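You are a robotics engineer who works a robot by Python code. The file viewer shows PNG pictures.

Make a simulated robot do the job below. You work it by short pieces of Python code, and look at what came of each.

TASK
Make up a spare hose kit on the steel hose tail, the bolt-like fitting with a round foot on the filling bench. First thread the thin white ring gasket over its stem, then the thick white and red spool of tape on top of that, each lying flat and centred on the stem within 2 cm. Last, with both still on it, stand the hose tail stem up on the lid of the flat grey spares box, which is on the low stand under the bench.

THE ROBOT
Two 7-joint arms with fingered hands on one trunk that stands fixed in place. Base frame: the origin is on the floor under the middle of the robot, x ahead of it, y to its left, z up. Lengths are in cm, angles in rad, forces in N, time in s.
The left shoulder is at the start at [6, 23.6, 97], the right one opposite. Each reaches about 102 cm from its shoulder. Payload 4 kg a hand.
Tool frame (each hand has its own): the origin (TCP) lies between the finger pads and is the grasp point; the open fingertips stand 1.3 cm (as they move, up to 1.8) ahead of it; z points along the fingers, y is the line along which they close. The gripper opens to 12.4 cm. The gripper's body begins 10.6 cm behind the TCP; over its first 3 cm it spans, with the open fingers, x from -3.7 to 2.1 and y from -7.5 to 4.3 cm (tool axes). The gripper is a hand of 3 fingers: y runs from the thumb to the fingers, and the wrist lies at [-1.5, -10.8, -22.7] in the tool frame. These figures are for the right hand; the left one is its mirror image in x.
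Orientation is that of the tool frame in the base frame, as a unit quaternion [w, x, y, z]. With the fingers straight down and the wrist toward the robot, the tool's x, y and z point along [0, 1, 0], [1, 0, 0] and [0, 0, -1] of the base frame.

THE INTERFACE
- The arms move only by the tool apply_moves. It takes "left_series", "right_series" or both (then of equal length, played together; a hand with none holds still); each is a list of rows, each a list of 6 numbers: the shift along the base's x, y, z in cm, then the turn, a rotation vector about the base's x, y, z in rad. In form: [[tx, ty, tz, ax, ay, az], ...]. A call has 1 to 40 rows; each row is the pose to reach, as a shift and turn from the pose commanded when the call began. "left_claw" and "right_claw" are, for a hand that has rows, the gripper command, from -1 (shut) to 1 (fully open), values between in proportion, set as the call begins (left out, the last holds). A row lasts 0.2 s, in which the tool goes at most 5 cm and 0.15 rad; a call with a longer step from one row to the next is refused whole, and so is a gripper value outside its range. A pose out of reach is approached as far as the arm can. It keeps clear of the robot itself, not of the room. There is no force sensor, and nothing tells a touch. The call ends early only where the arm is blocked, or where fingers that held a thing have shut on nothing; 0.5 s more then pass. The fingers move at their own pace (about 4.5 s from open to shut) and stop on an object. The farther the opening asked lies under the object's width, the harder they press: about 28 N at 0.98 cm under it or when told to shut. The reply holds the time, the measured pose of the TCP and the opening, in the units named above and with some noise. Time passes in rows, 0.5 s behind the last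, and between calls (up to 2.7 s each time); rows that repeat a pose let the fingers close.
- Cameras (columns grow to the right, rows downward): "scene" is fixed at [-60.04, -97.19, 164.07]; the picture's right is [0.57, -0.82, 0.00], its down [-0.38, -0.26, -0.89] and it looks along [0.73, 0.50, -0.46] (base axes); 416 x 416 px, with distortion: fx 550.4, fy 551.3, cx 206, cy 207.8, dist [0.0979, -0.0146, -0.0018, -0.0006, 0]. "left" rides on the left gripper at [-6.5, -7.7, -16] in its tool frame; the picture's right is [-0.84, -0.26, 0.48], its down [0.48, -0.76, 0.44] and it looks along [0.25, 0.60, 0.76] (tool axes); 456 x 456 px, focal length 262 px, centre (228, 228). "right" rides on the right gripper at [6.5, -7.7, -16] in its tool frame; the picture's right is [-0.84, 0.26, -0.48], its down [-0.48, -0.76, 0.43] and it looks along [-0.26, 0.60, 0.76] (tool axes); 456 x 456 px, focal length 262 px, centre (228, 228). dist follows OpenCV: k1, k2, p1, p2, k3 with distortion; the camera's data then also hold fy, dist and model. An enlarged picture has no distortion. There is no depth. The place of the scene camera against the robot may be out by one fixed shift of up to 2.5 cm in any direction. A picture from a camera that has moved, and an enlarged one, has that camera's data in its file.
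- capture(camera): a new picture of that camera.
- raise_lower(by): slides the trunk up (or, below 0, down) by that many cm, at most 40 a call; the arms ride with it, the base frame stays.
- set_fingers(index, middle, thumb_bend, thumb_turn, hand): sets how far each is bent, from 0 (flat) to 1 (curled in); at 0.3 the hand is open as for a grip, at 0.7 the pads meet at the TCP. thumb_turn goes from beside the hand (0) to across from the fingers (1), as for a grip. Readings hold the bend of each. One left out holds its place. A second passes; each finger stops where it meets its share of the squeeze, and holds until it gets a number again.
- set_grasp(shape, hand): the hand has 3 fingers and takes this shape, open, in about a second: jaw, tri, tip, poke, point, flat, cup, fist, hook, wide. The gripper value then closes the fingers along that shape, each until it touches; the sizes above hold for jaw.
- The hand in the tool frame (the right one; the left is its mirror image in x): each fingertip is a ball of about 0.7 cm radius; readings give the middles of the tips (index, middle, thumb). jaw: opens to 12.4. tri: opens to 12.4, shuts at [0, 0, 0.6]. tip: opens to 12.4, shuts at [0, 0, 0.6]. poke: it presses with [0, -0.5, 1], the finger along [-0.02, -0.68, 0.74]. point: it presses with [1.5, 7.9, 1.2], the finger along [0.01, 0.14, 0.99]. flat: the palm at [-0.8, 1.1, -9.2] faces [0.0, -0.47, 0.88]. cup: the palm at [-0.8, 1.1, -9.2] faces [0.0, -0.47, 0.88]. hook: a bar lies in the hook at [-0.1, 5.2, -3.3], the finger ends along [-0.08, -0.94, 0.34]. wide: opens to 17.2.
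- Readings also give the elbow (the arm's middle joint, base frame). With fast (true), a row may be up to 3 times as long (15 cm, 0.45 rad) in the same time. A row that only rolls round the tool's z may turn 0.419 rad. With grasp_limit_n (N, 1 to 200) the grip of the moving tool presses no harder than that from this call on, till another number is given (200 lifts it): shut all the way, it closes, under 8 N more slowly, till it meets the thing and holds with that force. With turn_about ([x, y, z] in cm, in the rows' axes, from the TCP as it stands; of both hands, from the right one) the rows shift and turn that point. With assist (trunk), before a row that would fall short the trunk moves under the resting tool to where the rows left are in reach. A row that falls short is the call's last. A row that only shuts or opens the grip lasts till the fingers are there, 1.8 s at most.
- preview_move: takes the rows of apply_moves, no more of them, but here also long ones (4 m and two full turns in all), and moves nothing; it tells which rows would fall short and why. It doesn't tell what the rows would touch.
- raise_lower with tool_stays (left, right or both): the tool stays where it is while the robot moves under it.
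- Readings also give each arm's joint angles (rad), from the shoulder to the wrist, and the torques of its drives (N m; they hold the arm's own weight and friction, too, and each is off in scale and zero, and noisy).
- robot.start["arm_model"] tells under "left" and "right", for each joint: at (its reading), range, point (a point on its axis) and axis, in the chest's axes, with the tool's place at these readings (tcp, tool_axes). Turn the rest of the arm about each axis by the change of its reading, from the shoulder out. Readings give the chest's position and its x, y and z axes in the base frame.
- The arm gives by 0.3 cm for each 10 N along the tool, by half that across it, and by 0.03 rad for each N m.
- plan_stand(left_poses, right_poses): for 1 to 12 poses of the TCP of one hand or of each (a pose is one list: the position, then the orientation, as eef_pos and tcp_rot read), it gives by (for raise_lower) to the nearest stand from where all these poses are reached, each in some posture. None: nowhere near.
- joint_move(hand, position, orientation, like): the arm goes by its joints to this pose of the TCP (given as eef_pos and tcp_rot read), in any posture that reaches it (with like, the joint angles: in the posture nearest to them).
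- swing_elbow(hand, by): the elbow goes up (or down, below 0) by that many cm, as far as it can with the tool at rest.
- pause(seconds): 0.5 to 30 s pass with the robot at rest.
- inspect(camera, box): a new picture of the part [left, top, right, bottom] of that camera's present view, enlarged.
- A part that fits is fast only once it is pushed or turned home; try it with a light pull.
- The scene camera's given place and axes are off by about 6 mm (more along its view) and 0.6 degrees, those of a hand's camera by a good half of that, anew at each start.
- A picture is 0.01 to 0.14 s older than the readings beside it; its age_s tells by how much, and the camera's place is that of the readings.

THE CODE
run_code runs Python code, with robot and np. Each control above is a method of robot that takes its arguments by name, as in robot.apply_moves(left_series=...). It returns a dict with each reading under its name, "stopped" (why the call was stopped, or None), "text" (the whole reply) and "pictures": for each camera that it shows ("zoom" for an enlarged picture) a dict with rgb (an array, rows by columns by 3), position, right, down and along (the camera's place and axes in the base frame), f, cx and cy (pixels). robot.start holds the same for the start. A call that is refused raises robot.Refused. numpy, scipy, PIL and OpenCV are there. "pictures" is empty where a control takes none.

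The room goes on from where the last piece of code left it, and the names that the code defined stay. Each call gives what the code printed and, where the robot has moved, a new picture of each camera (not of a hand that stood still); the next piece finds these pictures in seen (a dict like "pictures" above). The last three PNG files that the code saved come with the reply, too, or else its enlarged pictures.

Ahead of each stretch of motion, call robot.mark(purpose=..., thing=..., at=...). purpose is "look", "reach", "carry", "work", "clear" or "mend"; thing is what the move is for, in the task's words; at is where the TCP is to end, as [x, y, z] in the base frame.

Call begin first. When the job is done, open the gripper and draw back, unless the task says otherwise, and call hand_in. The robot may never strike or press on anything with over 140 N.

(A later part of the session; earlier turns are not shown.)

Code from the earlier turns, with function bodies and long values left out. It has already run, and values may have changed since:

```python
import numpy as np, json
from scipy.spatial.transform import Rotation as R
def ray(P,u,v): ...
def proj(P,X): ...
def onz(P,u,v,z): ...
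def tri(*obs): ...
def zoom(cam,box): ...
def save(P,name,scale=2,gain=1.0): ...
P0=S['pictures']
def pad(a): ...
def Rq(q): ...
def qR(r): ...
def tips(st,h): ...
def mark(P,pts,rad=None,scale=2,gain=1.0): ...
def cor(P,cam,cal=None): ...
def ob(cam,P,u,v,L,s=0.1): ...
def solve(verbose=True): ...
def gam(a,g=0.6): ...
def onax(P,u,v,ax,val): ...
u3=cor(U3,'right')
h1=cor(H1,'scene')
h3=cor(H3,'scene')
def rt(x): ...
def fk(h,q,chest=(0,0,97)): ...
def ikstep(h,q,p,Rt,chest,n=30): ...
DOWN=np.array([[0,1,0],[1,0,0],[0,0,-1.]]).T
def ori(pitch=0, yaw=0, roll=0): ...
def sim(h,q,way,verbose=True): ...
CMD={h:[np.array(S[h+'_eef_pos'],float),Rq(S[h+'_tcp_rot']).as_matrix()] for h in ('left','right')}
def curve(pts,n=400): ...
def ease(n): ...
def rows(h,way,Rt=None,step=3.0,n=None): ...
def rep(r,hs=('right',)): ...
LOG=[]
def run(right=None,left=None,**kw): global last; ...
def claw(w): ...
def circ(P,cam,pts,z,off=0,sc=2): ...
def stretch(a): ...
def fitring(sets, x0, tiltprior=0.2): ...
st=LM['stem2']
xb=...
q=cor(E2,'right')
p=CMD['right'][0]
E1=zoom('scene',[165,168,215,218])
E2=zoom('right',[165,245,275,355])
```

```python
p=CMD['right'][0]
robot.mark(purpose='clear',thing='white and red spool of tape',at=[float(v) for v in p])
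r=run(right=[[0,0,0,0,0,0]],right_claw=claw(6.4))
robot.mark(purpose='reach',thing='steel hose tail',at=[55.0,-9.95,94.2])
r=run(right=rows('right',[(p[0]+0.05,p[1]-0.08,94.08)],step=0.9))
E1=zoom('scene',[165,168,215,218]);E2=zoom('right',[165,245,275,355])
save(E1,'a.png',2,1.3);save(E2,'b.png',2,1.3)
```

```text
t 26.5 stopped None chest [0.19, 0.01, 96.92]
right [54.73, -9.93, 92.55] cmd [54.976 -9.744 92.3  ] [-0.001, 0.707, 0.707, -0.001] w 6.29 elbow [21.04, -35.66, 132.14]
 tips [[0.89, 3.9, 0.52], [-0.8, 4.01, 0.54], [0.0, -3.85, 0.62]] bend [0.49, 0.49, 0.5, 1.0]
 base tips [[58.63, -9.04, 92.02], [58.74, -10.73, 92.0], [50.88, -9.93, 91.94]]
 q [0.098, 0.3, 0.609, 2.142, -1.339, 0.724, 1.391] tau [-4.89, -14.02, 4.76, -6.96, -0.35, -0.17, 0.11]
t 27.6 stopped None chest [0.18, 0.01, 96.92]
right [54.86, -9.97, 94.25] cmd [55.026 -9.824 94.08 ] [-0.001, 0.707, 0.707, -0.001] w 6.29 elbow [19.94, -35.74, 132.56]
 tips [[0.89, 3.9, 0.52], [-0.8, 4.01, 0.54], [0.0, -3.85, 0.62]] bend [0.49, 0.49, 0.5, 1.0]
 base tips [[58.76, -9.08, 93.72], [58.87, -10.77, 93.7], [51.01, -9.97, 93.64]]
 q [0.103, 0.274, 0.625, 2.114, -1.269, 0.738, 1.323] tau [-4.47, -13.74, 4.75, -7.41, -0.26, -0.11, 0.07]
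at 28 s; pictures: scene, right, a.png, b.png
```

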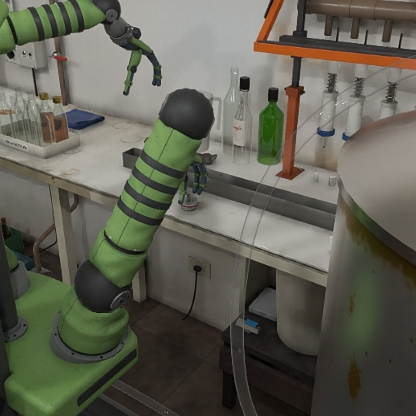

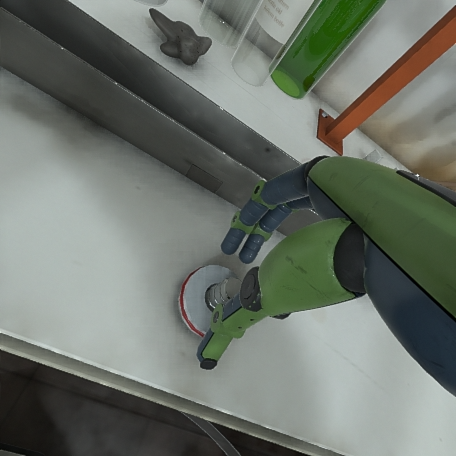

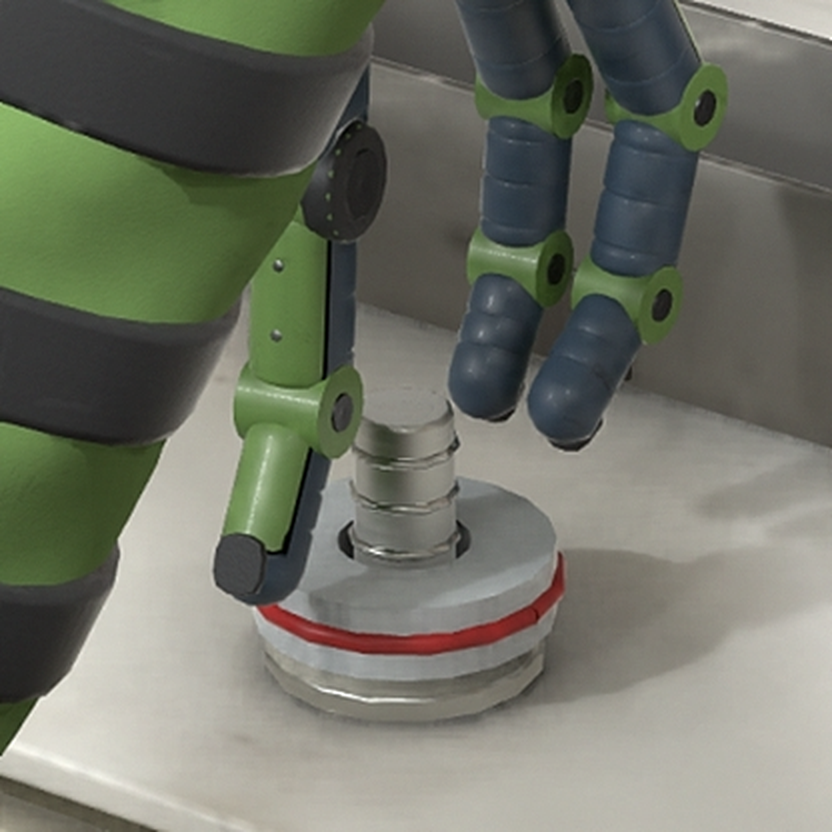

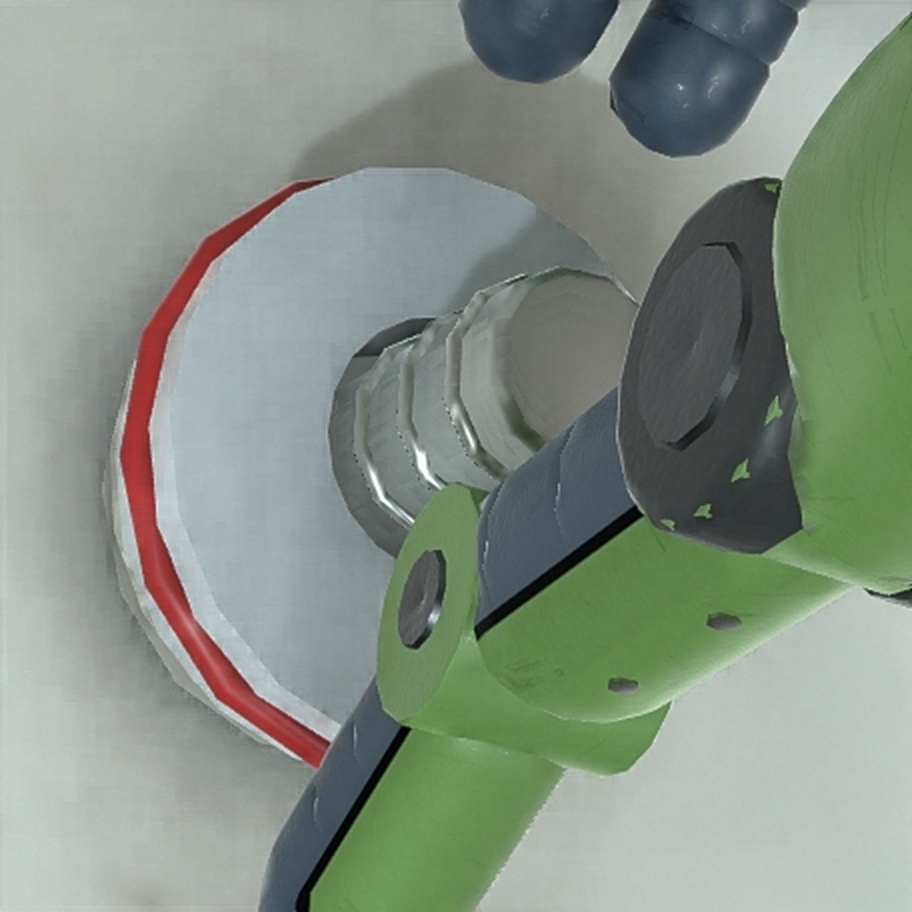

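```python
circ(E2,'right',[(562,268),(606,278),(635,302),(524,288),(502,325),(499,372),(515,415),(540,445)],94.9)
r=run(right=[[0.15,0,0,0,0,0]]*10,right_claw=claw(0.6),grasp_limit_n=20)
E1=zoom('scene',[165,168,215,218]);E2=zoom('right',[165,245,275,355])
save(E1,'a.png',2,1.3);save(E2,'b.png',2,1.3)
```

```text
circle [55.083 -9.965 94.9  ] d 1.67 rms 0.009
t 29.6 stopped None chest [0.18, 0.02, 96.92]
right [55.23, -9.75, 94.26] cmd [55.176 -9.824 94.08 ] [0.002, 0.707, 0.707, 0.002] w 1.54 elbow [19.87, -35.54, 132.64]
 tips [[0.81, 1.44, 0.33], [-0.86, 1.85, 0.53], [-0.08, -1.04, 0.81]] bend [0.65, 0.63, 0.67, 1.0]
 base tips [[56.67, -8.94, 93.94], [57.08, -10.61, 93.74], [54.19, -9.83, 93.44]]
 q [0.099, 0.276, 0.623, 2.11, -1.278, 0.738, 1.326] tau [-4.04, -12.18, 3.66, -4.78, 0.07, 0.08, 0.08]
at 30 s; pictures: scene, right, a.png, b.png
```

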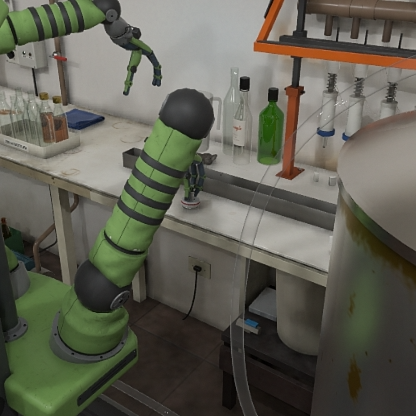

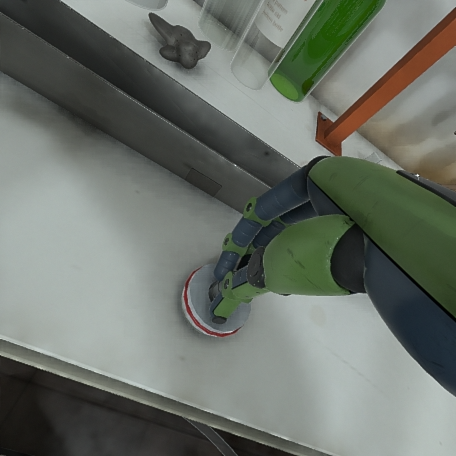

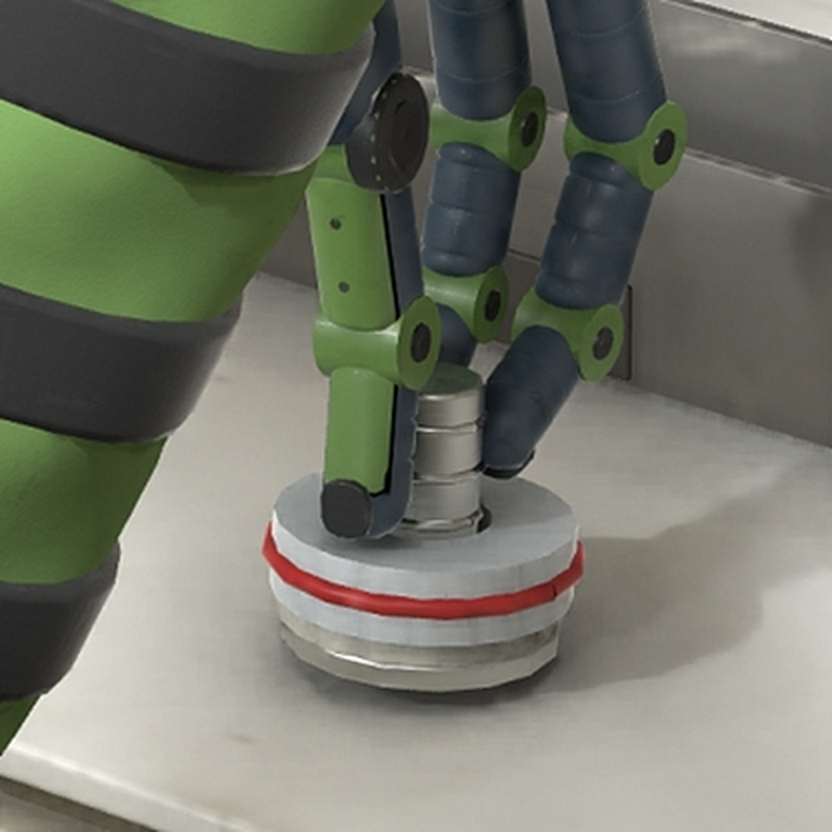

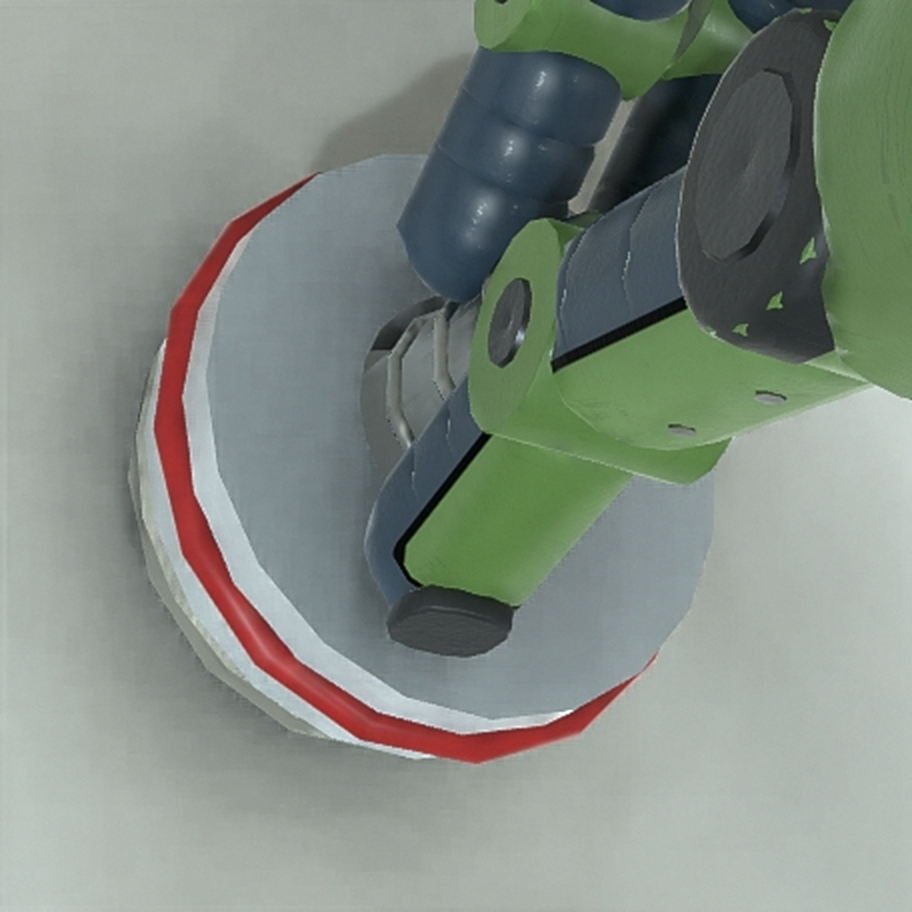

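```python
p=CMD['right'][0]
robot.mark(purpose='carry',thing='steel hose tail with gasket and spool',at=[89.5,-20.5,41.8])
r=run(right=rows('right',[(p[0],p[1],96.2),(p[0]-1.2,p[1]-0.1,96.8)],step=1.1))
E1=zoom('scene',[162,160,212,210]);E2=zoom('right',[165,245,275,355])
save(E1,'a.png',2,1.3);save(E2,'b.png',2,1.3)
```

```text
t 31.1 stopped None chest [0.18, 0.01, 96.92]
right [53.93, -10.05, 97.07] cmd [53.976 -9.924 96.8  ] [0.0, 0.707, 0.707, 0.0] w 1.37 elbow [17.83, -35.74, 133.32]
 tips [[0.87, 1.25, 0.47], [-0.93, 1.74, 0.55], [-0.08, -1.04, 0.81]] bend [0.66, 0.63, 0.73, 1.0]
 base tips [[55.18, -9.18, 96.6], [55.67, -10.98, 96.52], [52.89, -10.13, 96.26]]
 q [0.106, 0.218, 0.649, 2.1, -1.169, 0.761, 1.239] tau [-4.68, -13.38, 4.54, -7.81, -0.32, -0.27, 0.07]
at 31 s; pictures: scene, right, a.png, b.png
```

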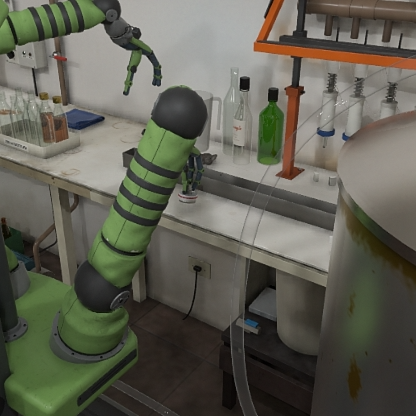

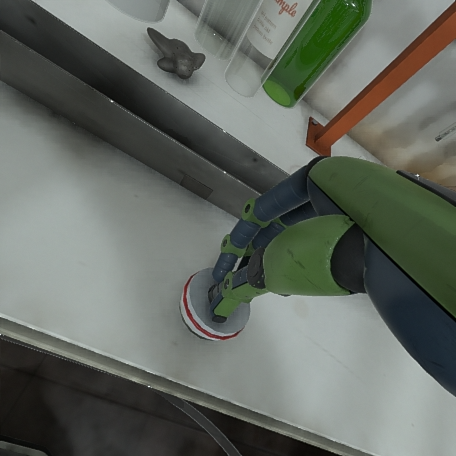

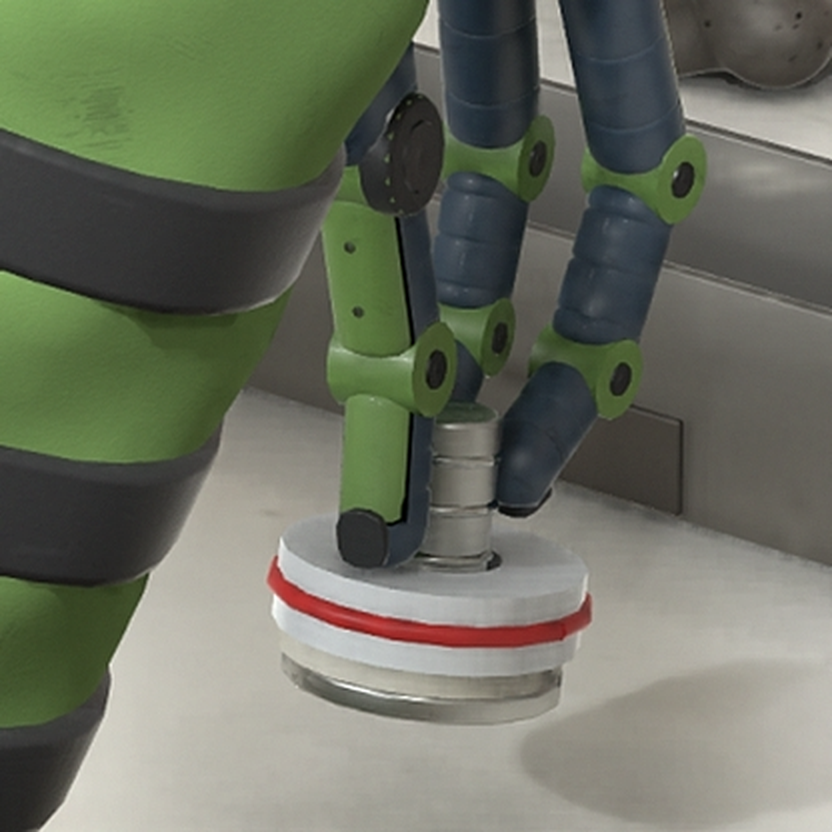

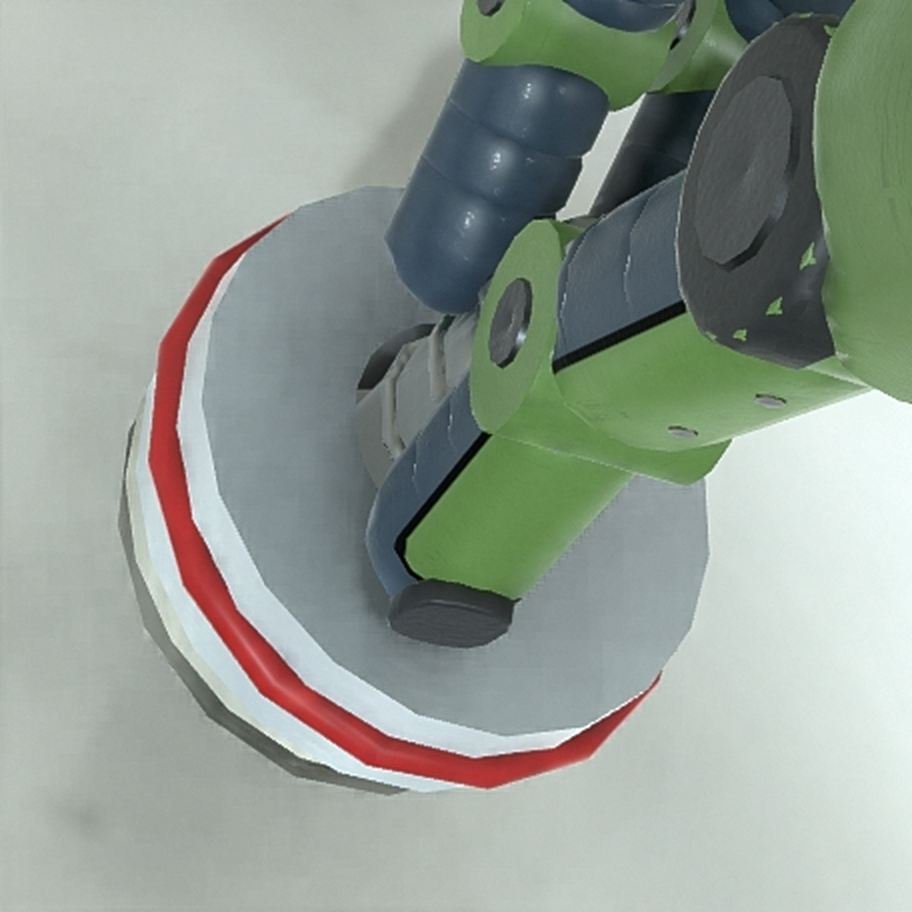

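```python
xs=fitring([(E2,'right',[(362,187),(298,208),(246,253),(214,323),(203,408),(222,501),(265,590),(334,664),(415,715),(503,736),(590,724),(656,686),(696,624),(709,550),(703,490)],2.7,0,0),
 (E1,'scene',[(279,546),(588,574),(430,604),(520,603),(340,587),(330,518),(510,532),(560,548)],2.7,0,0)],[54,-10,95],2)
def inhand(xs,r):
    Rm=Rq(r['right_tcp_rot']).as_matrix();n=np.array([xs[3],xs[4],1]);n/=np.linalg.norm(n)
    return Rm.T@(xs[:3]-r['right_eef_pos']),Rm.T@n
cT,nT=inhand(xs,last);print(cT,nT)
REF=E2
# hose: scale against visibility in the right camera's pictures
wid=[(h1,830,175,63),(h1,620,265,60),(h1,440,400,57),(h1,300,570,55),(h1,205,760,53),(h3,535,270,48),(h3,510,520,47),(h3,535,760,46)]
for d in (2.2,2.5,2.8,3.0):
    X=np.array([P['position']+(2*P['f']*d/w)*(P['along']+(u/2-P['cx'])/P['f']*P['right']+(v/2-P['cy'])/P['f']*P['down']) for P,u,v,w in wid])
    print(d,X.round(0).tolist());pr=cor(P0['right'],'right');print('   ',proj(pr,X).round(0).tolist(),((X-pr['position'])@pr['along']).round(0))
print('floor hose',onz(u3,0,114,1.3),onz(u3,0,134,1.3),onz(h3,90/2,697/2,1.3),onz(h3,75/2,718/2,1.3),onz(h3,325/2,830/2,1.3),onz(h3,272/2,830/2,1.3))
```

```text
ring [ 54.092 -10.229  95.09 ] tilt deg [12.087  0.712] rms 0.026
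[-0.179  0.162  1.98 ] [ 0.012  0.206 -0.978]
2.2 [[17.0, -77.0, 148.0], [15.0, -70.0, 144.0], [13.0, -64.0, 138.0], [10.0, -60.0, 131.0], [7.0, -58.0, 123.0], [4.0, -59.0, 118.0], [-0.0, -60.0, 107.0], [-3.0, -64.0, 96.0]]
    [[-930.0, -714.0], [-737.0, -737.0], [-684.0, -1020.0], [-754.0, -1877.0], [-4735.0, -18871.0], [2738.0, 14210.0], [342.0, 2154.0], [228.0, 1302.0]] [-9. -9. -7. -5. -1.  1.  8. 16.]
2.5 [[27.0, -74.0, 146.0], [25.0, -67.0, 141.0], [23.0, -60.0, 135.0], [20.0, -56.0, 127.0], [17.0, -53.0, 117.0], [12.0, -54.0, 112.0], [8.0, -55.0, 99.0], [5.0, -59.0, 86.0]]
    [[-5665.0, -3435.0], [-5195.0, -4062.0], [11699.0, 13748.0], [1306.0, 2589.0], [429.0, 1372.0], [321.0, 1345.0], [190.0, 996.0], [166.0, 824.0]] [-2. -2.  1.  3.  8. 10. 17. 27.]
2.8 [[38.0, -71.0, 143.0], [36.0, -63.0, 138.0], [33.0, -56.0, 131.0], [29.0, -51.0, 122.0], [26.0, -47.0, 111.0], [21.0, -49.0, 105.0], [16.0, -50.0, 91.0], [13.0, -55.0, 76.0]]
    [[2047.0, 996.0], [1528.0, 953.0], [845.0, 804.0], [456.0, 745.0], [250.0, 669.0], [205.0, 724.0], [148.0, 671.0], [140.0, 623.0]] [ 6.  6.  8. 11. 17. 19. 27. 38.]
3.0 [[45.0, -69.0, 142.0], [43.0, -61.0, 136.0], [40.0, -53.0, 128.0], [36.0, -47.0, 119.0], [32.0, -44.0, 108.0], [27.0, -45.0, 101.0], [22.0, -47.0, 86.0], [19.0, -52.0, 70.0]]
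    [[1185.0, 501.0], [908.0, 490.0], [570.0, 476.0], [342.0, 500.0], [207.0, 501.0], [174.0, 559.0], [133.0, 558.0], [130.0, 543.0]] [11. 11. 13. 17. 23. 25. 34. 45.]
floor hose [54.154  7.215  1.3  ] [51.284  5.12   1.3  ] [54.533 27.867  1.3  ] [51.129 27.024  1.3  ] [54.647 -6.195  1.3  ] [51.389 -1.524  1.3  ]
at 31 s; pictures: none, as the robot has not moved
```

```python
wid2=wid+[(h3,560,830,46)]
def hosepts(d):
    X=np.array([P['position']+(2*P['f']*d/w)*(P['along']+(u/2-P['cx'])/P['f']*P['right']+(v/2-P['cy'])/P['f']*P['down']) for P,u,v,w in wid2])
    t=np.linspace(0,len(X)-1,50);return np.stack([np.interp(t,range(len(X)),X[:,k]) for k in range(3)],1)
HOSE=np.vstack([hosepts(d) for d in np.arange(2.2,3.11,0.05)])
def dbox(X,lo,hi): return np.linalg.norm(np.maximum(0,np.maximum(np.array(lo)-X,X-np.array(hi))),axis=1)
ENV=dict(panel=((84.5,-13,0),(105,-10.5,84)),bucket=(87,-39.5,13.2,72),stand=((66,-70,0),(105,-13,35.5)),valve=((71,-25.5,35),(78,-14,41.5)))
def body(h,q,ch):
    x,Rm,pts,_=fk(h,q,ch);X=[];r=[]
    for a,b,rr in ((1,2,5.5),(2,3,5.3),(3,4,5.3),(4,5,4.8),(5,6,4.5)):
        for s in np.linspace(0,1,9):X.append(pts[a]*(1-s)+pts[b]*s);r.append(rr)
    for p,rr in (((6.5,-7.7,-16),2.5),((-0.8,1.3,-11.5),3.3),((-0.8,-3.5,-12.5),3.5),((0,3.2,-6),2.3),((0,-3,-6),1.8),((0,0,2.6),3.0)):
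        X.append(x+Rm@np.array(p));r.append(rr)
    return np.array(X),np.array(r)
def clear(h,q,ch):
    X,r=body(h,q,ch);b=ENV['bucket']
    o=dict(bench=(dbox(X,(48.3,-200,84),(105,200,90))-r).min(),hose=(np.linalg.norm(X[:,None]-HOSE[None],axis=2).min(1)-r-1.6).min(),
      bucket=(np.hypot(np.maximum(0,np.linalg.norm(X[:,:2]-b[:2],axis=1)-b[2]),np.maximum(0,X[:,2]-b[3]))-r).min())
    for k in ('panel','valve'):o[k]=(dbox(X,*ENV[k])-r).min()
    return o
def worst(tr_,h='right'):
    cs=[clear(h,q,ch) for q,ch in tr_];return {k:round(float(min(c[k] for c in cs)),1) for k in cs[0]}
def swing(h,q,ch,dz):
    p,Rt,pts,_=fk(h,q,ch);z0=pts[3][2];out=[]
    for _ in range(400):
        x,Rm,pts,axs=fk(h,q,ch)
        if abs(pts[3][2]-z0)>=abs(dz):break
        n=np.linalg.svd(np.vstack([np.cross(axs,(x-pts)/100).T,axs.T]))[2][-1]
        if (fk(h,q+1e-3*n,ch)[2][3][2]-pts[3][2])*dz<0:n=-n
        q,_=ikstep(h,q+0.02*n,p,Rt,ch);out.append((q,ch))
    return out
O=ori(11.9);q0=np.array(last['right_joint angles'])
for ya,yb,xb_,dz in ((-5,-5,60,-12),(-5,-5,66,-12),(-5,-8,66,-10),(-6,-12,64,-10),(-4,-3,66,-15)):
    print('---',ya,yb,xb_,dz)
    t1=sim('right',q0,[((39.5,ya,98),O,97),((39.5,ya,65),O,64),((48,(ya+yb)/2,52),O,64),((xb_,yb,48),O,64)]);print(worst(t1))
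    t2=swing('right',t1[-1][0],(0,0,64),dz);print(fk('right',t2[-1][0],(0,0,64))[2][3],worst(t2))
    t3=sim('right',t2[-1][0],[((79,-20.5,48),O,64),((89.5,-20.5,44),O,64),((89.5,-20.5,41.8),O,64)]);print(worst(t3))
```

```text
--- -5 -5 60 -12
[39.5 -5.  98. ] 97 q [-0.08 -0.04  0.8   2.48 -1.33  0.82  1.77] elb [  6.7 -34.4 135.5] wr [ 24.3  -6.5 118. ] err 0.000
[39.5 -5.  65. ] 64 q [-0.08 -0.04  0.8   2.48 -1.33  0.82  1.77] elb [  6.7 -34.4 102.5] wr [24.3 -6.5 85. ] err 0.000
[48. -5. 52.] 64 q [-0.02  0.44  0.64  2.47 -1.98  0.97  2.2 ] elb [ 25.6 -32.7  97.6] wr [32.8 -6.5 72. ] err 0.000
[60. -5. 48.] 64 q [ 0.03  0.66  0.53  2.18 -2.12  0.9   2.07] elb [ 32.9 -32.5  92. ] wr [44.8 -6.5 68. ] err 0.000
{'bench': 1.6, 'hose': 4.4, 'bucket': 27.2, 'panel': 21.0, 'valve': 11.4}
[ 38.035 -41.301  79.761] {'bench': 2.3, 'hose': 4.3, 'bucket': 27.0, 'panel': 21.0, 'valve': 11.4}
[ 79.  -20.5  48. ] 64 q [ 0.6   1.01  1.01  1.65 -2.07  0.84  1.25] elb [ 36.5 -46.   76.5] wr [ 63.8 -22.   68. ] err 0.000
[ 89.5 -20.5  44. ] 64 q [ 0.43  1.23  0.95  1.17 -1.97  0.74  0.97] elb [ 41.9 -39.6  70.1] wr [ 74.3 -22.   64. ] err 0.000
[ 89.5 -20.5  41.8] 64 q [ 0.44  1.26  0.93  1.17 -2.    0.72  0.99] elb [ 42.1 -39.6  69. ] wr [ 74.3 -22.   61.8] err 0.000
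{'bench': 3.6, 'hose': 1.8, 'bucket': 1.3, 'panel': 3.4, 'valve': 1.0}
--- -5 -5 66 -12
[39.5 -5.  98. ] 97 q [-0.08 -0.04  0.8   2.48 -1.33  0.82  1.77] elb [  6.7 -34.4 135.5] wr [ 24.3  -6.5 118. ] err 0.000
[39.5 -5.  65. ] 64 q [-0.08 -0.04  0.8   2.48 -1.33  0.82  1.77] elb [  6.7 -34.4 102.5] wr [24.3 -6.5 85. ] err 0.000
[48. -5. 52.] 64 q [-0.02  0.44  0.64  2.47 -1.98  0.97  2.2 ] elb [ 25.6 -32.7  97.6] wr [32.8 -6.5 72. ] err 0.000
[66. -5. 48.] 64 q [ 0.03  0.73  0.5   2.   -2.08  0.83  1.94] elb [ 34.9 -32.1  90.1] wr [50.8 -6.5 68. ] err 0.000
{'bench': 0.4, 'hose': 4.4, 'bucket': 23.8, 'panel': 15.2, 'valve': 7.8}
[ 39.248 -40.623  77.873] {'bench': -0.1, 'hose': 5.8, 'bucket': 23.8, 'panel': 15.2, 'valve': 7.8}
[ 79.  -20.5  48. ] 64 q [ 0.61  1.02  1.03  1.65 -2.08  0.86  1.24] elb [ 36.5 -46.2  76. ] wr [ 63.8 -22.   68. ] err 0.000
[ 89.5 -20.5  44. ] 64 q [ 0.44  1.24  0.97  1.17 -1.98  0.75  0.96] elb [ 41.9 -39.8  69.8] wr [ 74.3 -22.   64. ] err 0.000
[ 89.5 -20.5  41.8] 64 q [ 0.44  1.26  0.95  1.17 -2.01  0.73  0.99] elb [ 42.1 -39.7  68.6] wr [ 74.3 -22.   61.8] err 0.000
{'bench': 3.7, 'hose': 2.3, 'bucket': 1.3, 'panel': 3.4, 'valve': 1.0}
--- -5 -8 66 -10
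[39.5 -5.  98. ] 97 q [-0.08 -0.04  0.8   2.48 -1.33  0.82  1.77] elb [  6.7 -34.4 135.5] wr [ 24.3  -6.5 118. ] err 0.000
[39.5 -5.  65. ] 64 q [-0.08 -0.04  0.8   2.48 -1.33  0.82  1.77] elb [  6.7 -34.4 102.5] wr [24.3 -6.5 85. ] err 0.000
[48.  -6.5 52. ] 64 q [ 0.01  0.41  0.64  2.49 -2.    0.94  2.2 ] elb [ 24.5 -33.6  97.9] wr [32.8 -8.  72. ] err 0.000
[66. -8. 48.] 64 q [ 0.08  0.69  0.49  2.03 -2.11  0.78  1.95] elb [ 33.8 -33.8  90.7] wr [50.8 -9.5 68. ] err 0.000
{'bench': 0.8, 'hose': 3.2, 'bucket': 21.3, 'panel': 14.5, 'valve': 5.5}
[ 37.222 -41.902  80.684] {'bench': 0.6, 'hose': 3.7, 'bucket': 21.3, 'panel': 14.5, 'valve': 5.5}
[ 79.  -20.5  48. ] 64 q [ 0.57  0.97  0.94  1.65 -2.05  0.79  1.29] elb [ 36.3 -45.2  78.1] wr [ 63.8 -22.   68. ] err 0.000
[ 89.5 -20.5  44. ] 64 q [ 0.41  1.2   0.88  1.17 -1.93  0.7   0.99] elb [ 41.9 -39.2  71.3] wr [ 74.3 -22.   64. ] err 0.000
[ 89.5 -20.5  41.8] 64 q [ 0.41  1.23  0.87  1.17 -1.97  0.69  1.02] elb [ 42.2 -39.1  70.1] wr [ 74.3 -22.   61.8] err 0.000
{'bench': 2.5, 'hose': 2.1, 'bucket': 1.3, 'panel': 3.4, 'valve': 1.0}
--- -6 -12 64 -10
[39.5 -6.  98. ] 97 q [-0.06 -0.08  0.79  2.49 -1.32  0.78  1.74] elb [  5.4 -34.6 135.4] wr [ 24.3  -7.5 118. ] err 0.000
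[39.5 -6.  65. ] 64 q [-0.06 -0.08  0.79  2.49 -1.32  0.78  1.74] elb [  5.4 -34.6 102.4] wr [24.3 -7.5 85. ] err 0.000
[48. -9. 52.] 64 q [ 0.07  0.35  0.63  2.53 -2.05  0.88  2.2 ] elb [ 22.8 -34.9  98.4] wr [ 32.8 -10.5  72. ] err 0.000
[ 64. -12.  48.] 64 q [ 0.16  0.61  0.48  2.13 -2.18  0.74  2.  ] elb [ 31.4 -36.2  92. ] wr [ 48.8 -13.5  68. ] err 0.000
{'bench': 1.6, 'hose': 1.3, 'bucket': 19.2, 'panel': 16.3, 'valve': 4.8}
[ 34.395 -44.972  82.038] {'bench': 2.4, 'hose': 0.1, 'bucket': 19.2, 'panel': 16.3, 'valve': 4.8}
[ 79.  -20.5  48. ] 64 q [ 0.56  0.97  0.93  1.65 -2.05  0.79  1.29] elb [ 36.3 -45.2  78.2] wr [ 63.8 -22.   68. ] err 0.000
[ 89.5 -20.5  44. ] 64 q [ 0.4   1.2   0.88  1.17 -1.92  0.7   0.99] elb [ 41.9 -39.1  71.4] wr [ 74.3 -22.   64. ] err 0.000
[ 89.5 -20.5  41.8] 64 q [ 0.41  1.22  0.86  1.17 -1.96  0.68  1.02] elb [ 42.2 -39.1  70.2] wr [ 74.3 -22.   61.8] err 0.000
{'bench': 2.5, 'hose': 0.3, 'bucket': 1.3, 'panel': 3.4, 'valve': 1.0}
--- -4 -3 66 -15
[39.5 -4.  98. ] 97 q [-0.11 -0.    0.81  2.46 -1.34  0.85  1.79] elb [  8.1 -34.2 135.5] wr [ 24.3  -5.5 118. ] err 0.000
[39.5 -4.  65. ] 64 q [-0.11 -0.    0.81  2.46 -1.34  0.85  1.79] elb [  8.1 -34.2 102.5] wr [24.3 -5.5 85. ] err 0.000
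[48.  -3.5 52. ] 64 q [-0.06  0.47  0.64  2.45 -1.95  1.    2.2 ] elb [ 26.5 -31.8  97.3] wr [32.8 -5.  72. ] err 0.000
[66. -3. 48.] 64 q [-0.01  0.75  0.5   1.98 -2.06  0.85  1.94] elb [ 35.6 -30.7  89.8] wr [50.8 -4.5 68. ] err 0.000
{'bench': 0.1, 'hose': 5.4, 'bucket': 25.5, 'panel': 15.9, 'valve': 9.5}
[ 40.756 -39.845  74.737] {'bench': -0.4, 'hose': 7.1, 'bucket': 23.3, 'panel': 15.9, 'valve': 9.5}
[ 79.  -20.5  48. ] 64 q [ 0.65  1.09  1.13  1.65 -2.12  0.93  1.19] elb [ 36.7 -47.2  73.3] wr [ 63.8 -22.   68. ] err 0.000
[ 89.5 -20.5  44. ] 64 q [ 0.47  1.28  1.07  1.17 -2.04  0.8   0.92] elb [ 42.  -40.3  68. ] wr [ 74.3 -22.   64. ] err 0.000
[ 89.5 -20.5  41.8] 64 q [ 0.47  1.31  1.05  1.17 -2.07  0.78  0.95] elb [ 42.1 -40.2  66.9] wr [ 74.3 -22.   61.8] err 0.000
{'bench': 5.7, 'hose': 2.4, 'bucket': 1.3, 'panel': 3.4, 'valve': 1.0}
at 31 s; pictures: none, as the robot has not moved
```

```python
def level(Rm,nT):
    n=Rm@nT;a=np.cross(n,[0,0,1.]);return R.from_rotvec(a/np.linalg.norm(a)*np.arcsin(np.linalg.norm(a))).as_matrix()@Rm
O=level(DOWN,nT)
rr=rows('right',[(47,-7.5,98),(40,-5,98)],O,step=2.5)
rl=rows('left',[(54,18,134)],None,n=len(rr))
print(robot.preview_move(right_series=rr,left_series=rl)['text'])
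r=run(right=rr,left=rl)
E2=zoom('right',[165,245,275,355])
save(np.hstack([REF['rgb'],E2['rgb']]),'b.png',1,1.3)
G1=zoom('right',[0,0,456,456]);save(gam(G1['rgb']),'a.png',2)
```

```text
every row is in reach
left fingertips at the last pose, as now bent (base frame): [[60.8, 17.2, 133.5], [60.8, 18.9, 133.5], [47.0, 18.0, 133.8]]
right fingertips at the last pose, as now bent (base frame): [[41.3, -4.2, 97.9], [41.8, -6.1, 97.9], [39.1, -5.2, 97.1]]
t 34.4 stopped None chest [0.11, 0.06, 96.92]
right [39.88, -4.9, 98.23] cmd [40. -5. 98.] [0.068, 0.704, 0.703, 0.075] w 1.11 elbow [6.12, -34.78, 135.33]
 tips [[0.77, 1.15, 0.48], [-0.89, 1.74, 0.65], [0.04, -1.03, 0.82]] bend [0.67, 0.63, 0.67, 1.0]
 base tips [[41.1, -4.13, 98.0], [41.71, -5.79, 97.93], [39.04, -4.85, 97.22]]
 q [-0.093, -0.054, 0.782, 2.466, -1.306, 0.801, 1.744] tau [-1.77, -5.19, 1.74, -8.35, -0.62, 0.12, 0.12]
left [54.05, 17.91, 134.05] cmd [ 54.  18. 134.] [-0.001, 0.708, 0.707, -0.001] w 12.38 elbow [15.58, 30.97, 135.02]
 tips [[-0.77, 6.89, 0.53], [0.91, 6.97, 0.48], [-0.03, -6.92, 0.18]] bend [0.3, 0.3, 0.3, 0.98]
 base tips [[60.94, 17.13, 133.5], [61.02, 18.81, 133.55], [47.13, 17.89, 133.89]]
 q [-0.543, 0.18, 0.051, 1.042, -0.607, 1.501, 0.382] tau [-5.13, -11.79, 2.36, -7.79, -0.38, -0.59, 0.22]
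at 34 s; pictures: scene, right, left, b.png, a.png
```

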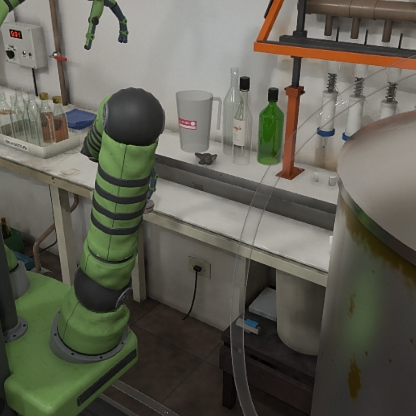

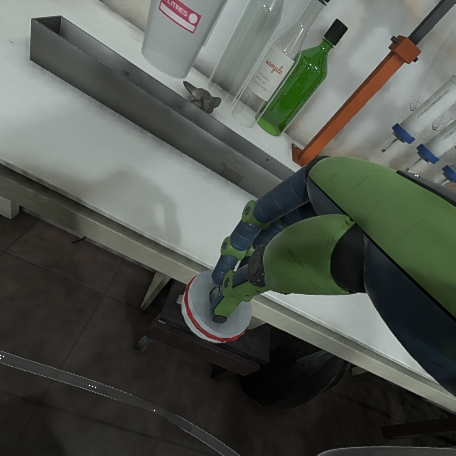

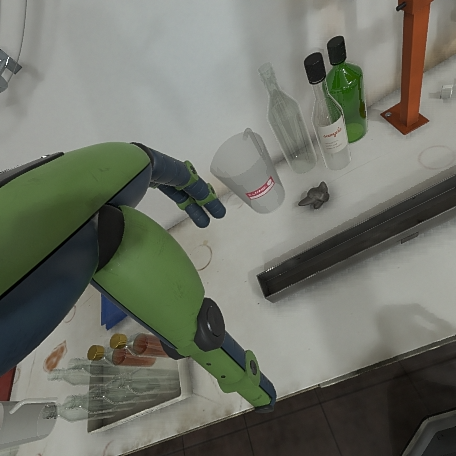

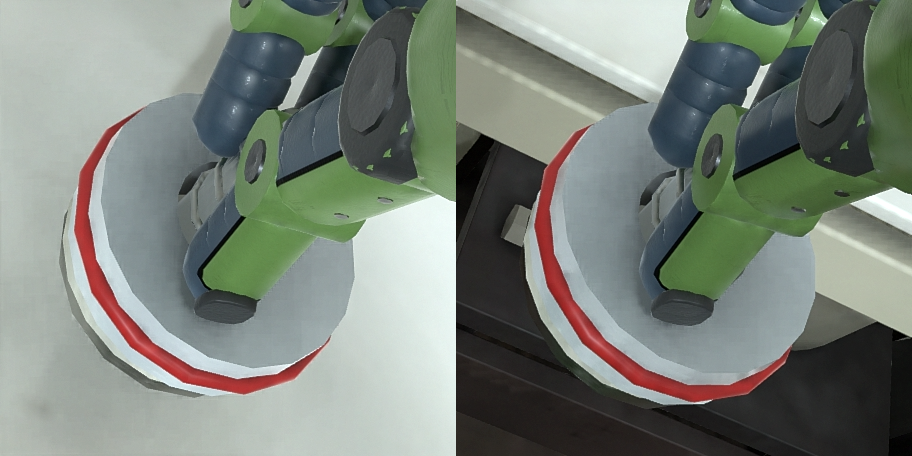

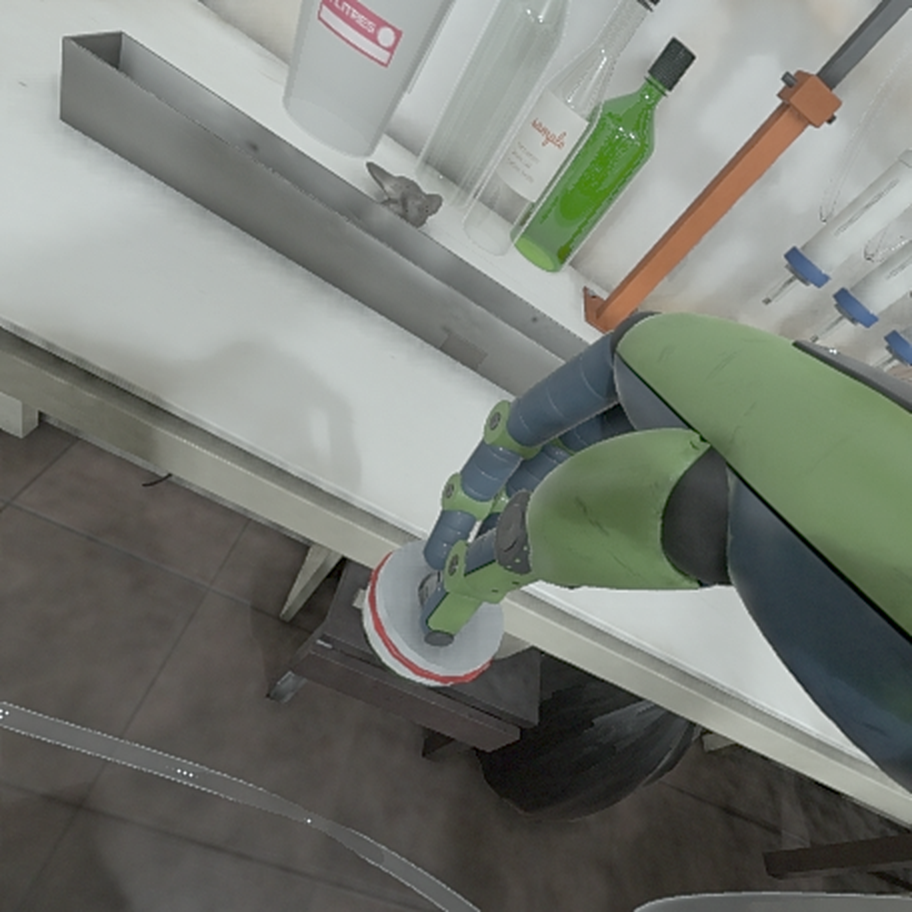

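```python
save(E2,'a.png',2,1.5)
E7=zoom('right',[195,250,255,310]);save(gam(E7['rgb']),'b.png',2)
E8=zoom('scene',[125,170,175,220]);save(gam(E8['rgb']),'c.png',2)
```

```text
at 34 s; pictures: a.png, b.png, c.png
```

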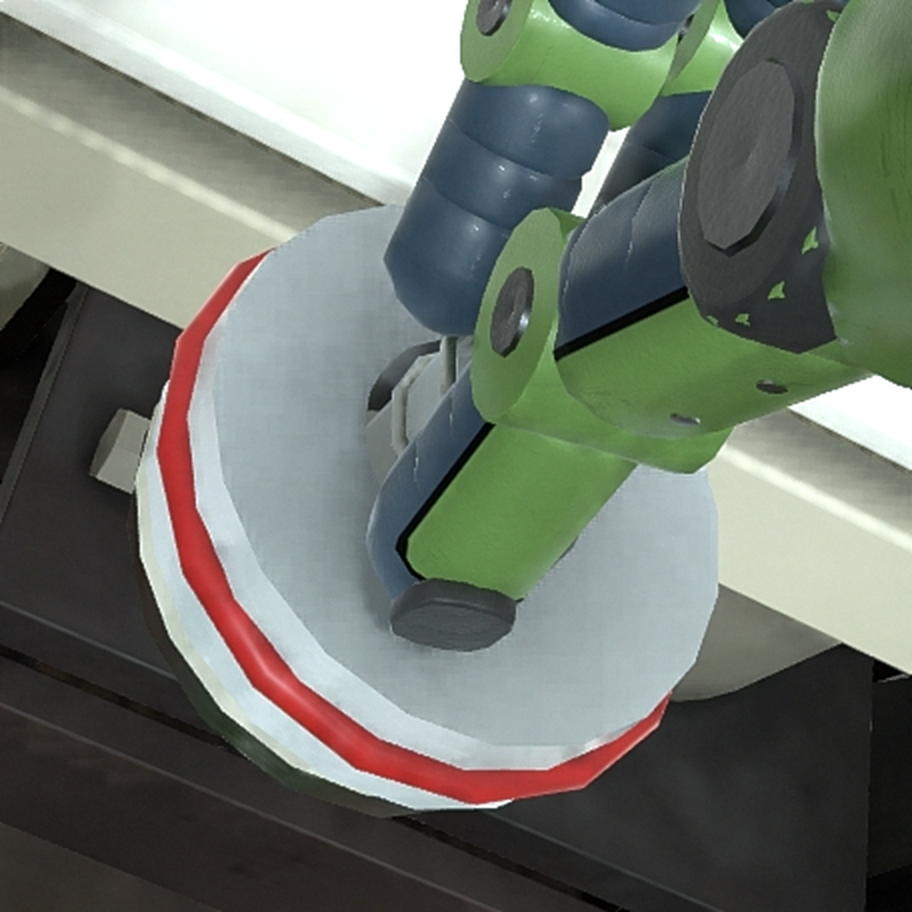

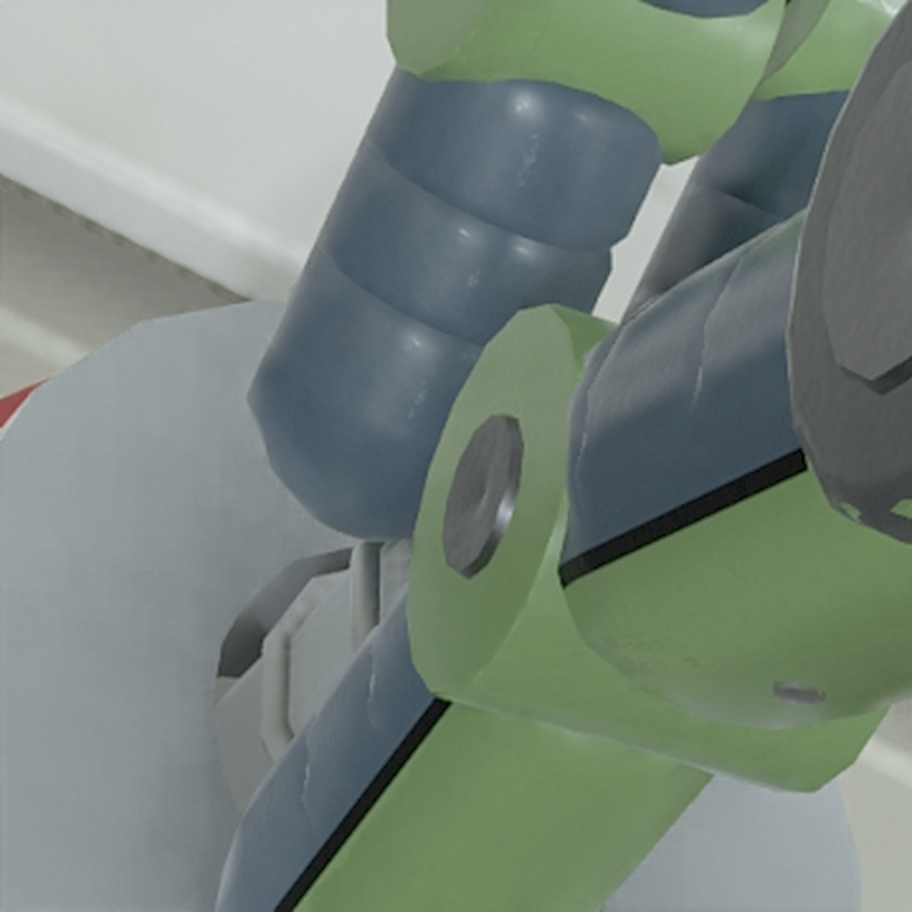

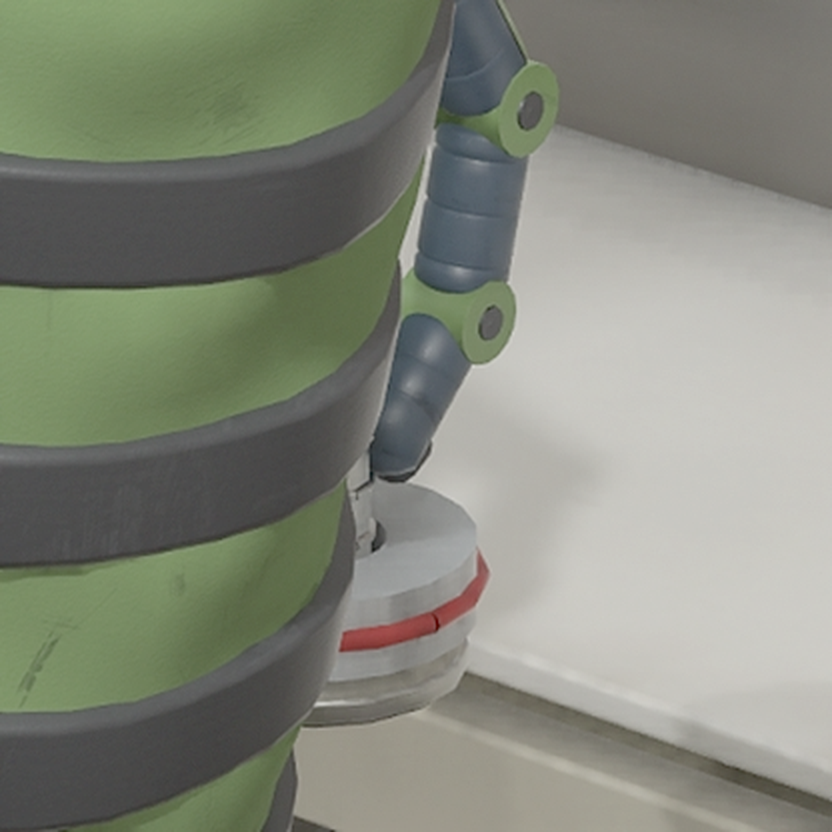

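```python
xs2=fitring([(E2,'right',[(326,217),(268,252),(228,315),(212,395),(222,486),(259,578),(324,657),(401,715),(488,744),(575,742),(648,716),(695,660),(718,590),(716,510)],2.7,0,0),
 (E8,'scene',[(420,485),(458,504),(477,535),(465,566),(428,587),(375,599)],2.7,0,0)],[40,-5,96],2)
print(cT,nT);print(*inhand(xs2,last))
for (c_,n_),rr_ in (((cT,nT),LOG[-2]),(inhand(xs2,last),last)):
    for t_ in np.array(rr_['right_fingertips']):
        w=t_-c_;h_=w@n_;w=w-h_*n_;print('  above spool %.2f  dist %.2f  ang %.0f'%(h_,np.linalg.norm(w),np.degrees(np.arctan2(w[1],w[0]))))
```

```text
ring [40.392 -5.338 96.555] tilt deg [4.014 0.705] rms 0.029
[-0.179  0.162  1.98 ] [ 0.012  0.206 -0.978]
[-0.454  0.166  1.739] [ 0.022  0.269 -0.963]
  above spool 1.72  dist 1.27  ang 36
  above spool 1.72  dist 1.47  ang 122
  above spool 0.90  dist 1.42  ang -86
  above spool 1.50  dist 1.34  ang 26
  above spool 1.46  dist 1.31  ang 112
  above spool 0.57  dist 1.48  ang -70
at 34 s; pictures: none, as the robot has not moved
```

```python
REF2=E2
r=robot.pause(seconds=1.0);last=r;rep(r)
E2=zoom('right',[165,245,275,355])
def redmask(a):
    a=a.astype(float);return (a[...,0]>1.8*a[...,1])&(a[...,0]>1.8*a[...,2])&(a[...,0]>40)
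def cmp(A,B):
    for Z in (A,B):
        m=redmask(Z['rgb']);v,u=np.nonzero(m);print(m.sum(),u.mean().round(2),v.mean().round(2),u.min(),v.max())
    return np.hstack([gam(B['rgb'],.8),np.stack([A['rgb'][...,1],B['rgb'][...,1],B['rgb'][...,1]],2)])
save(cmp(REF2,E2),'a.png',2,1.3)
```

```text
t 35.4 stopped None chest [0.11, 0.06, 96.92]
right [39.88, -4.9, 98.23] cmd [40. -5. 98.] [0.068, 0.704, 0.703, 0.075] w 1.11 elbow [6.12, -34.78, 135.33]
 tips [[0.77, 1.15, 0.48], [-0.89, 1.74, 0.65], [0.04, -1.03, 0.82]] bend [0.67, 0.63, 0.67, 1.0]
 base tips [[41.1, -4.13, 98.0], [41.71, -5.79, 97.93], [39.04, -4.85, 97.22]]
 q [-0.093, -0.054, 0.782, 2.466, -1.307, 0.801, 1.744] tau [-1.93, -5.3, 1.77, -8.34, -0.61, 0.15, 0.12]
6173 160.4 312.41 79 401
6152 160.42 312.59 79 401
at 35 s; pictures: scene, a.png
```

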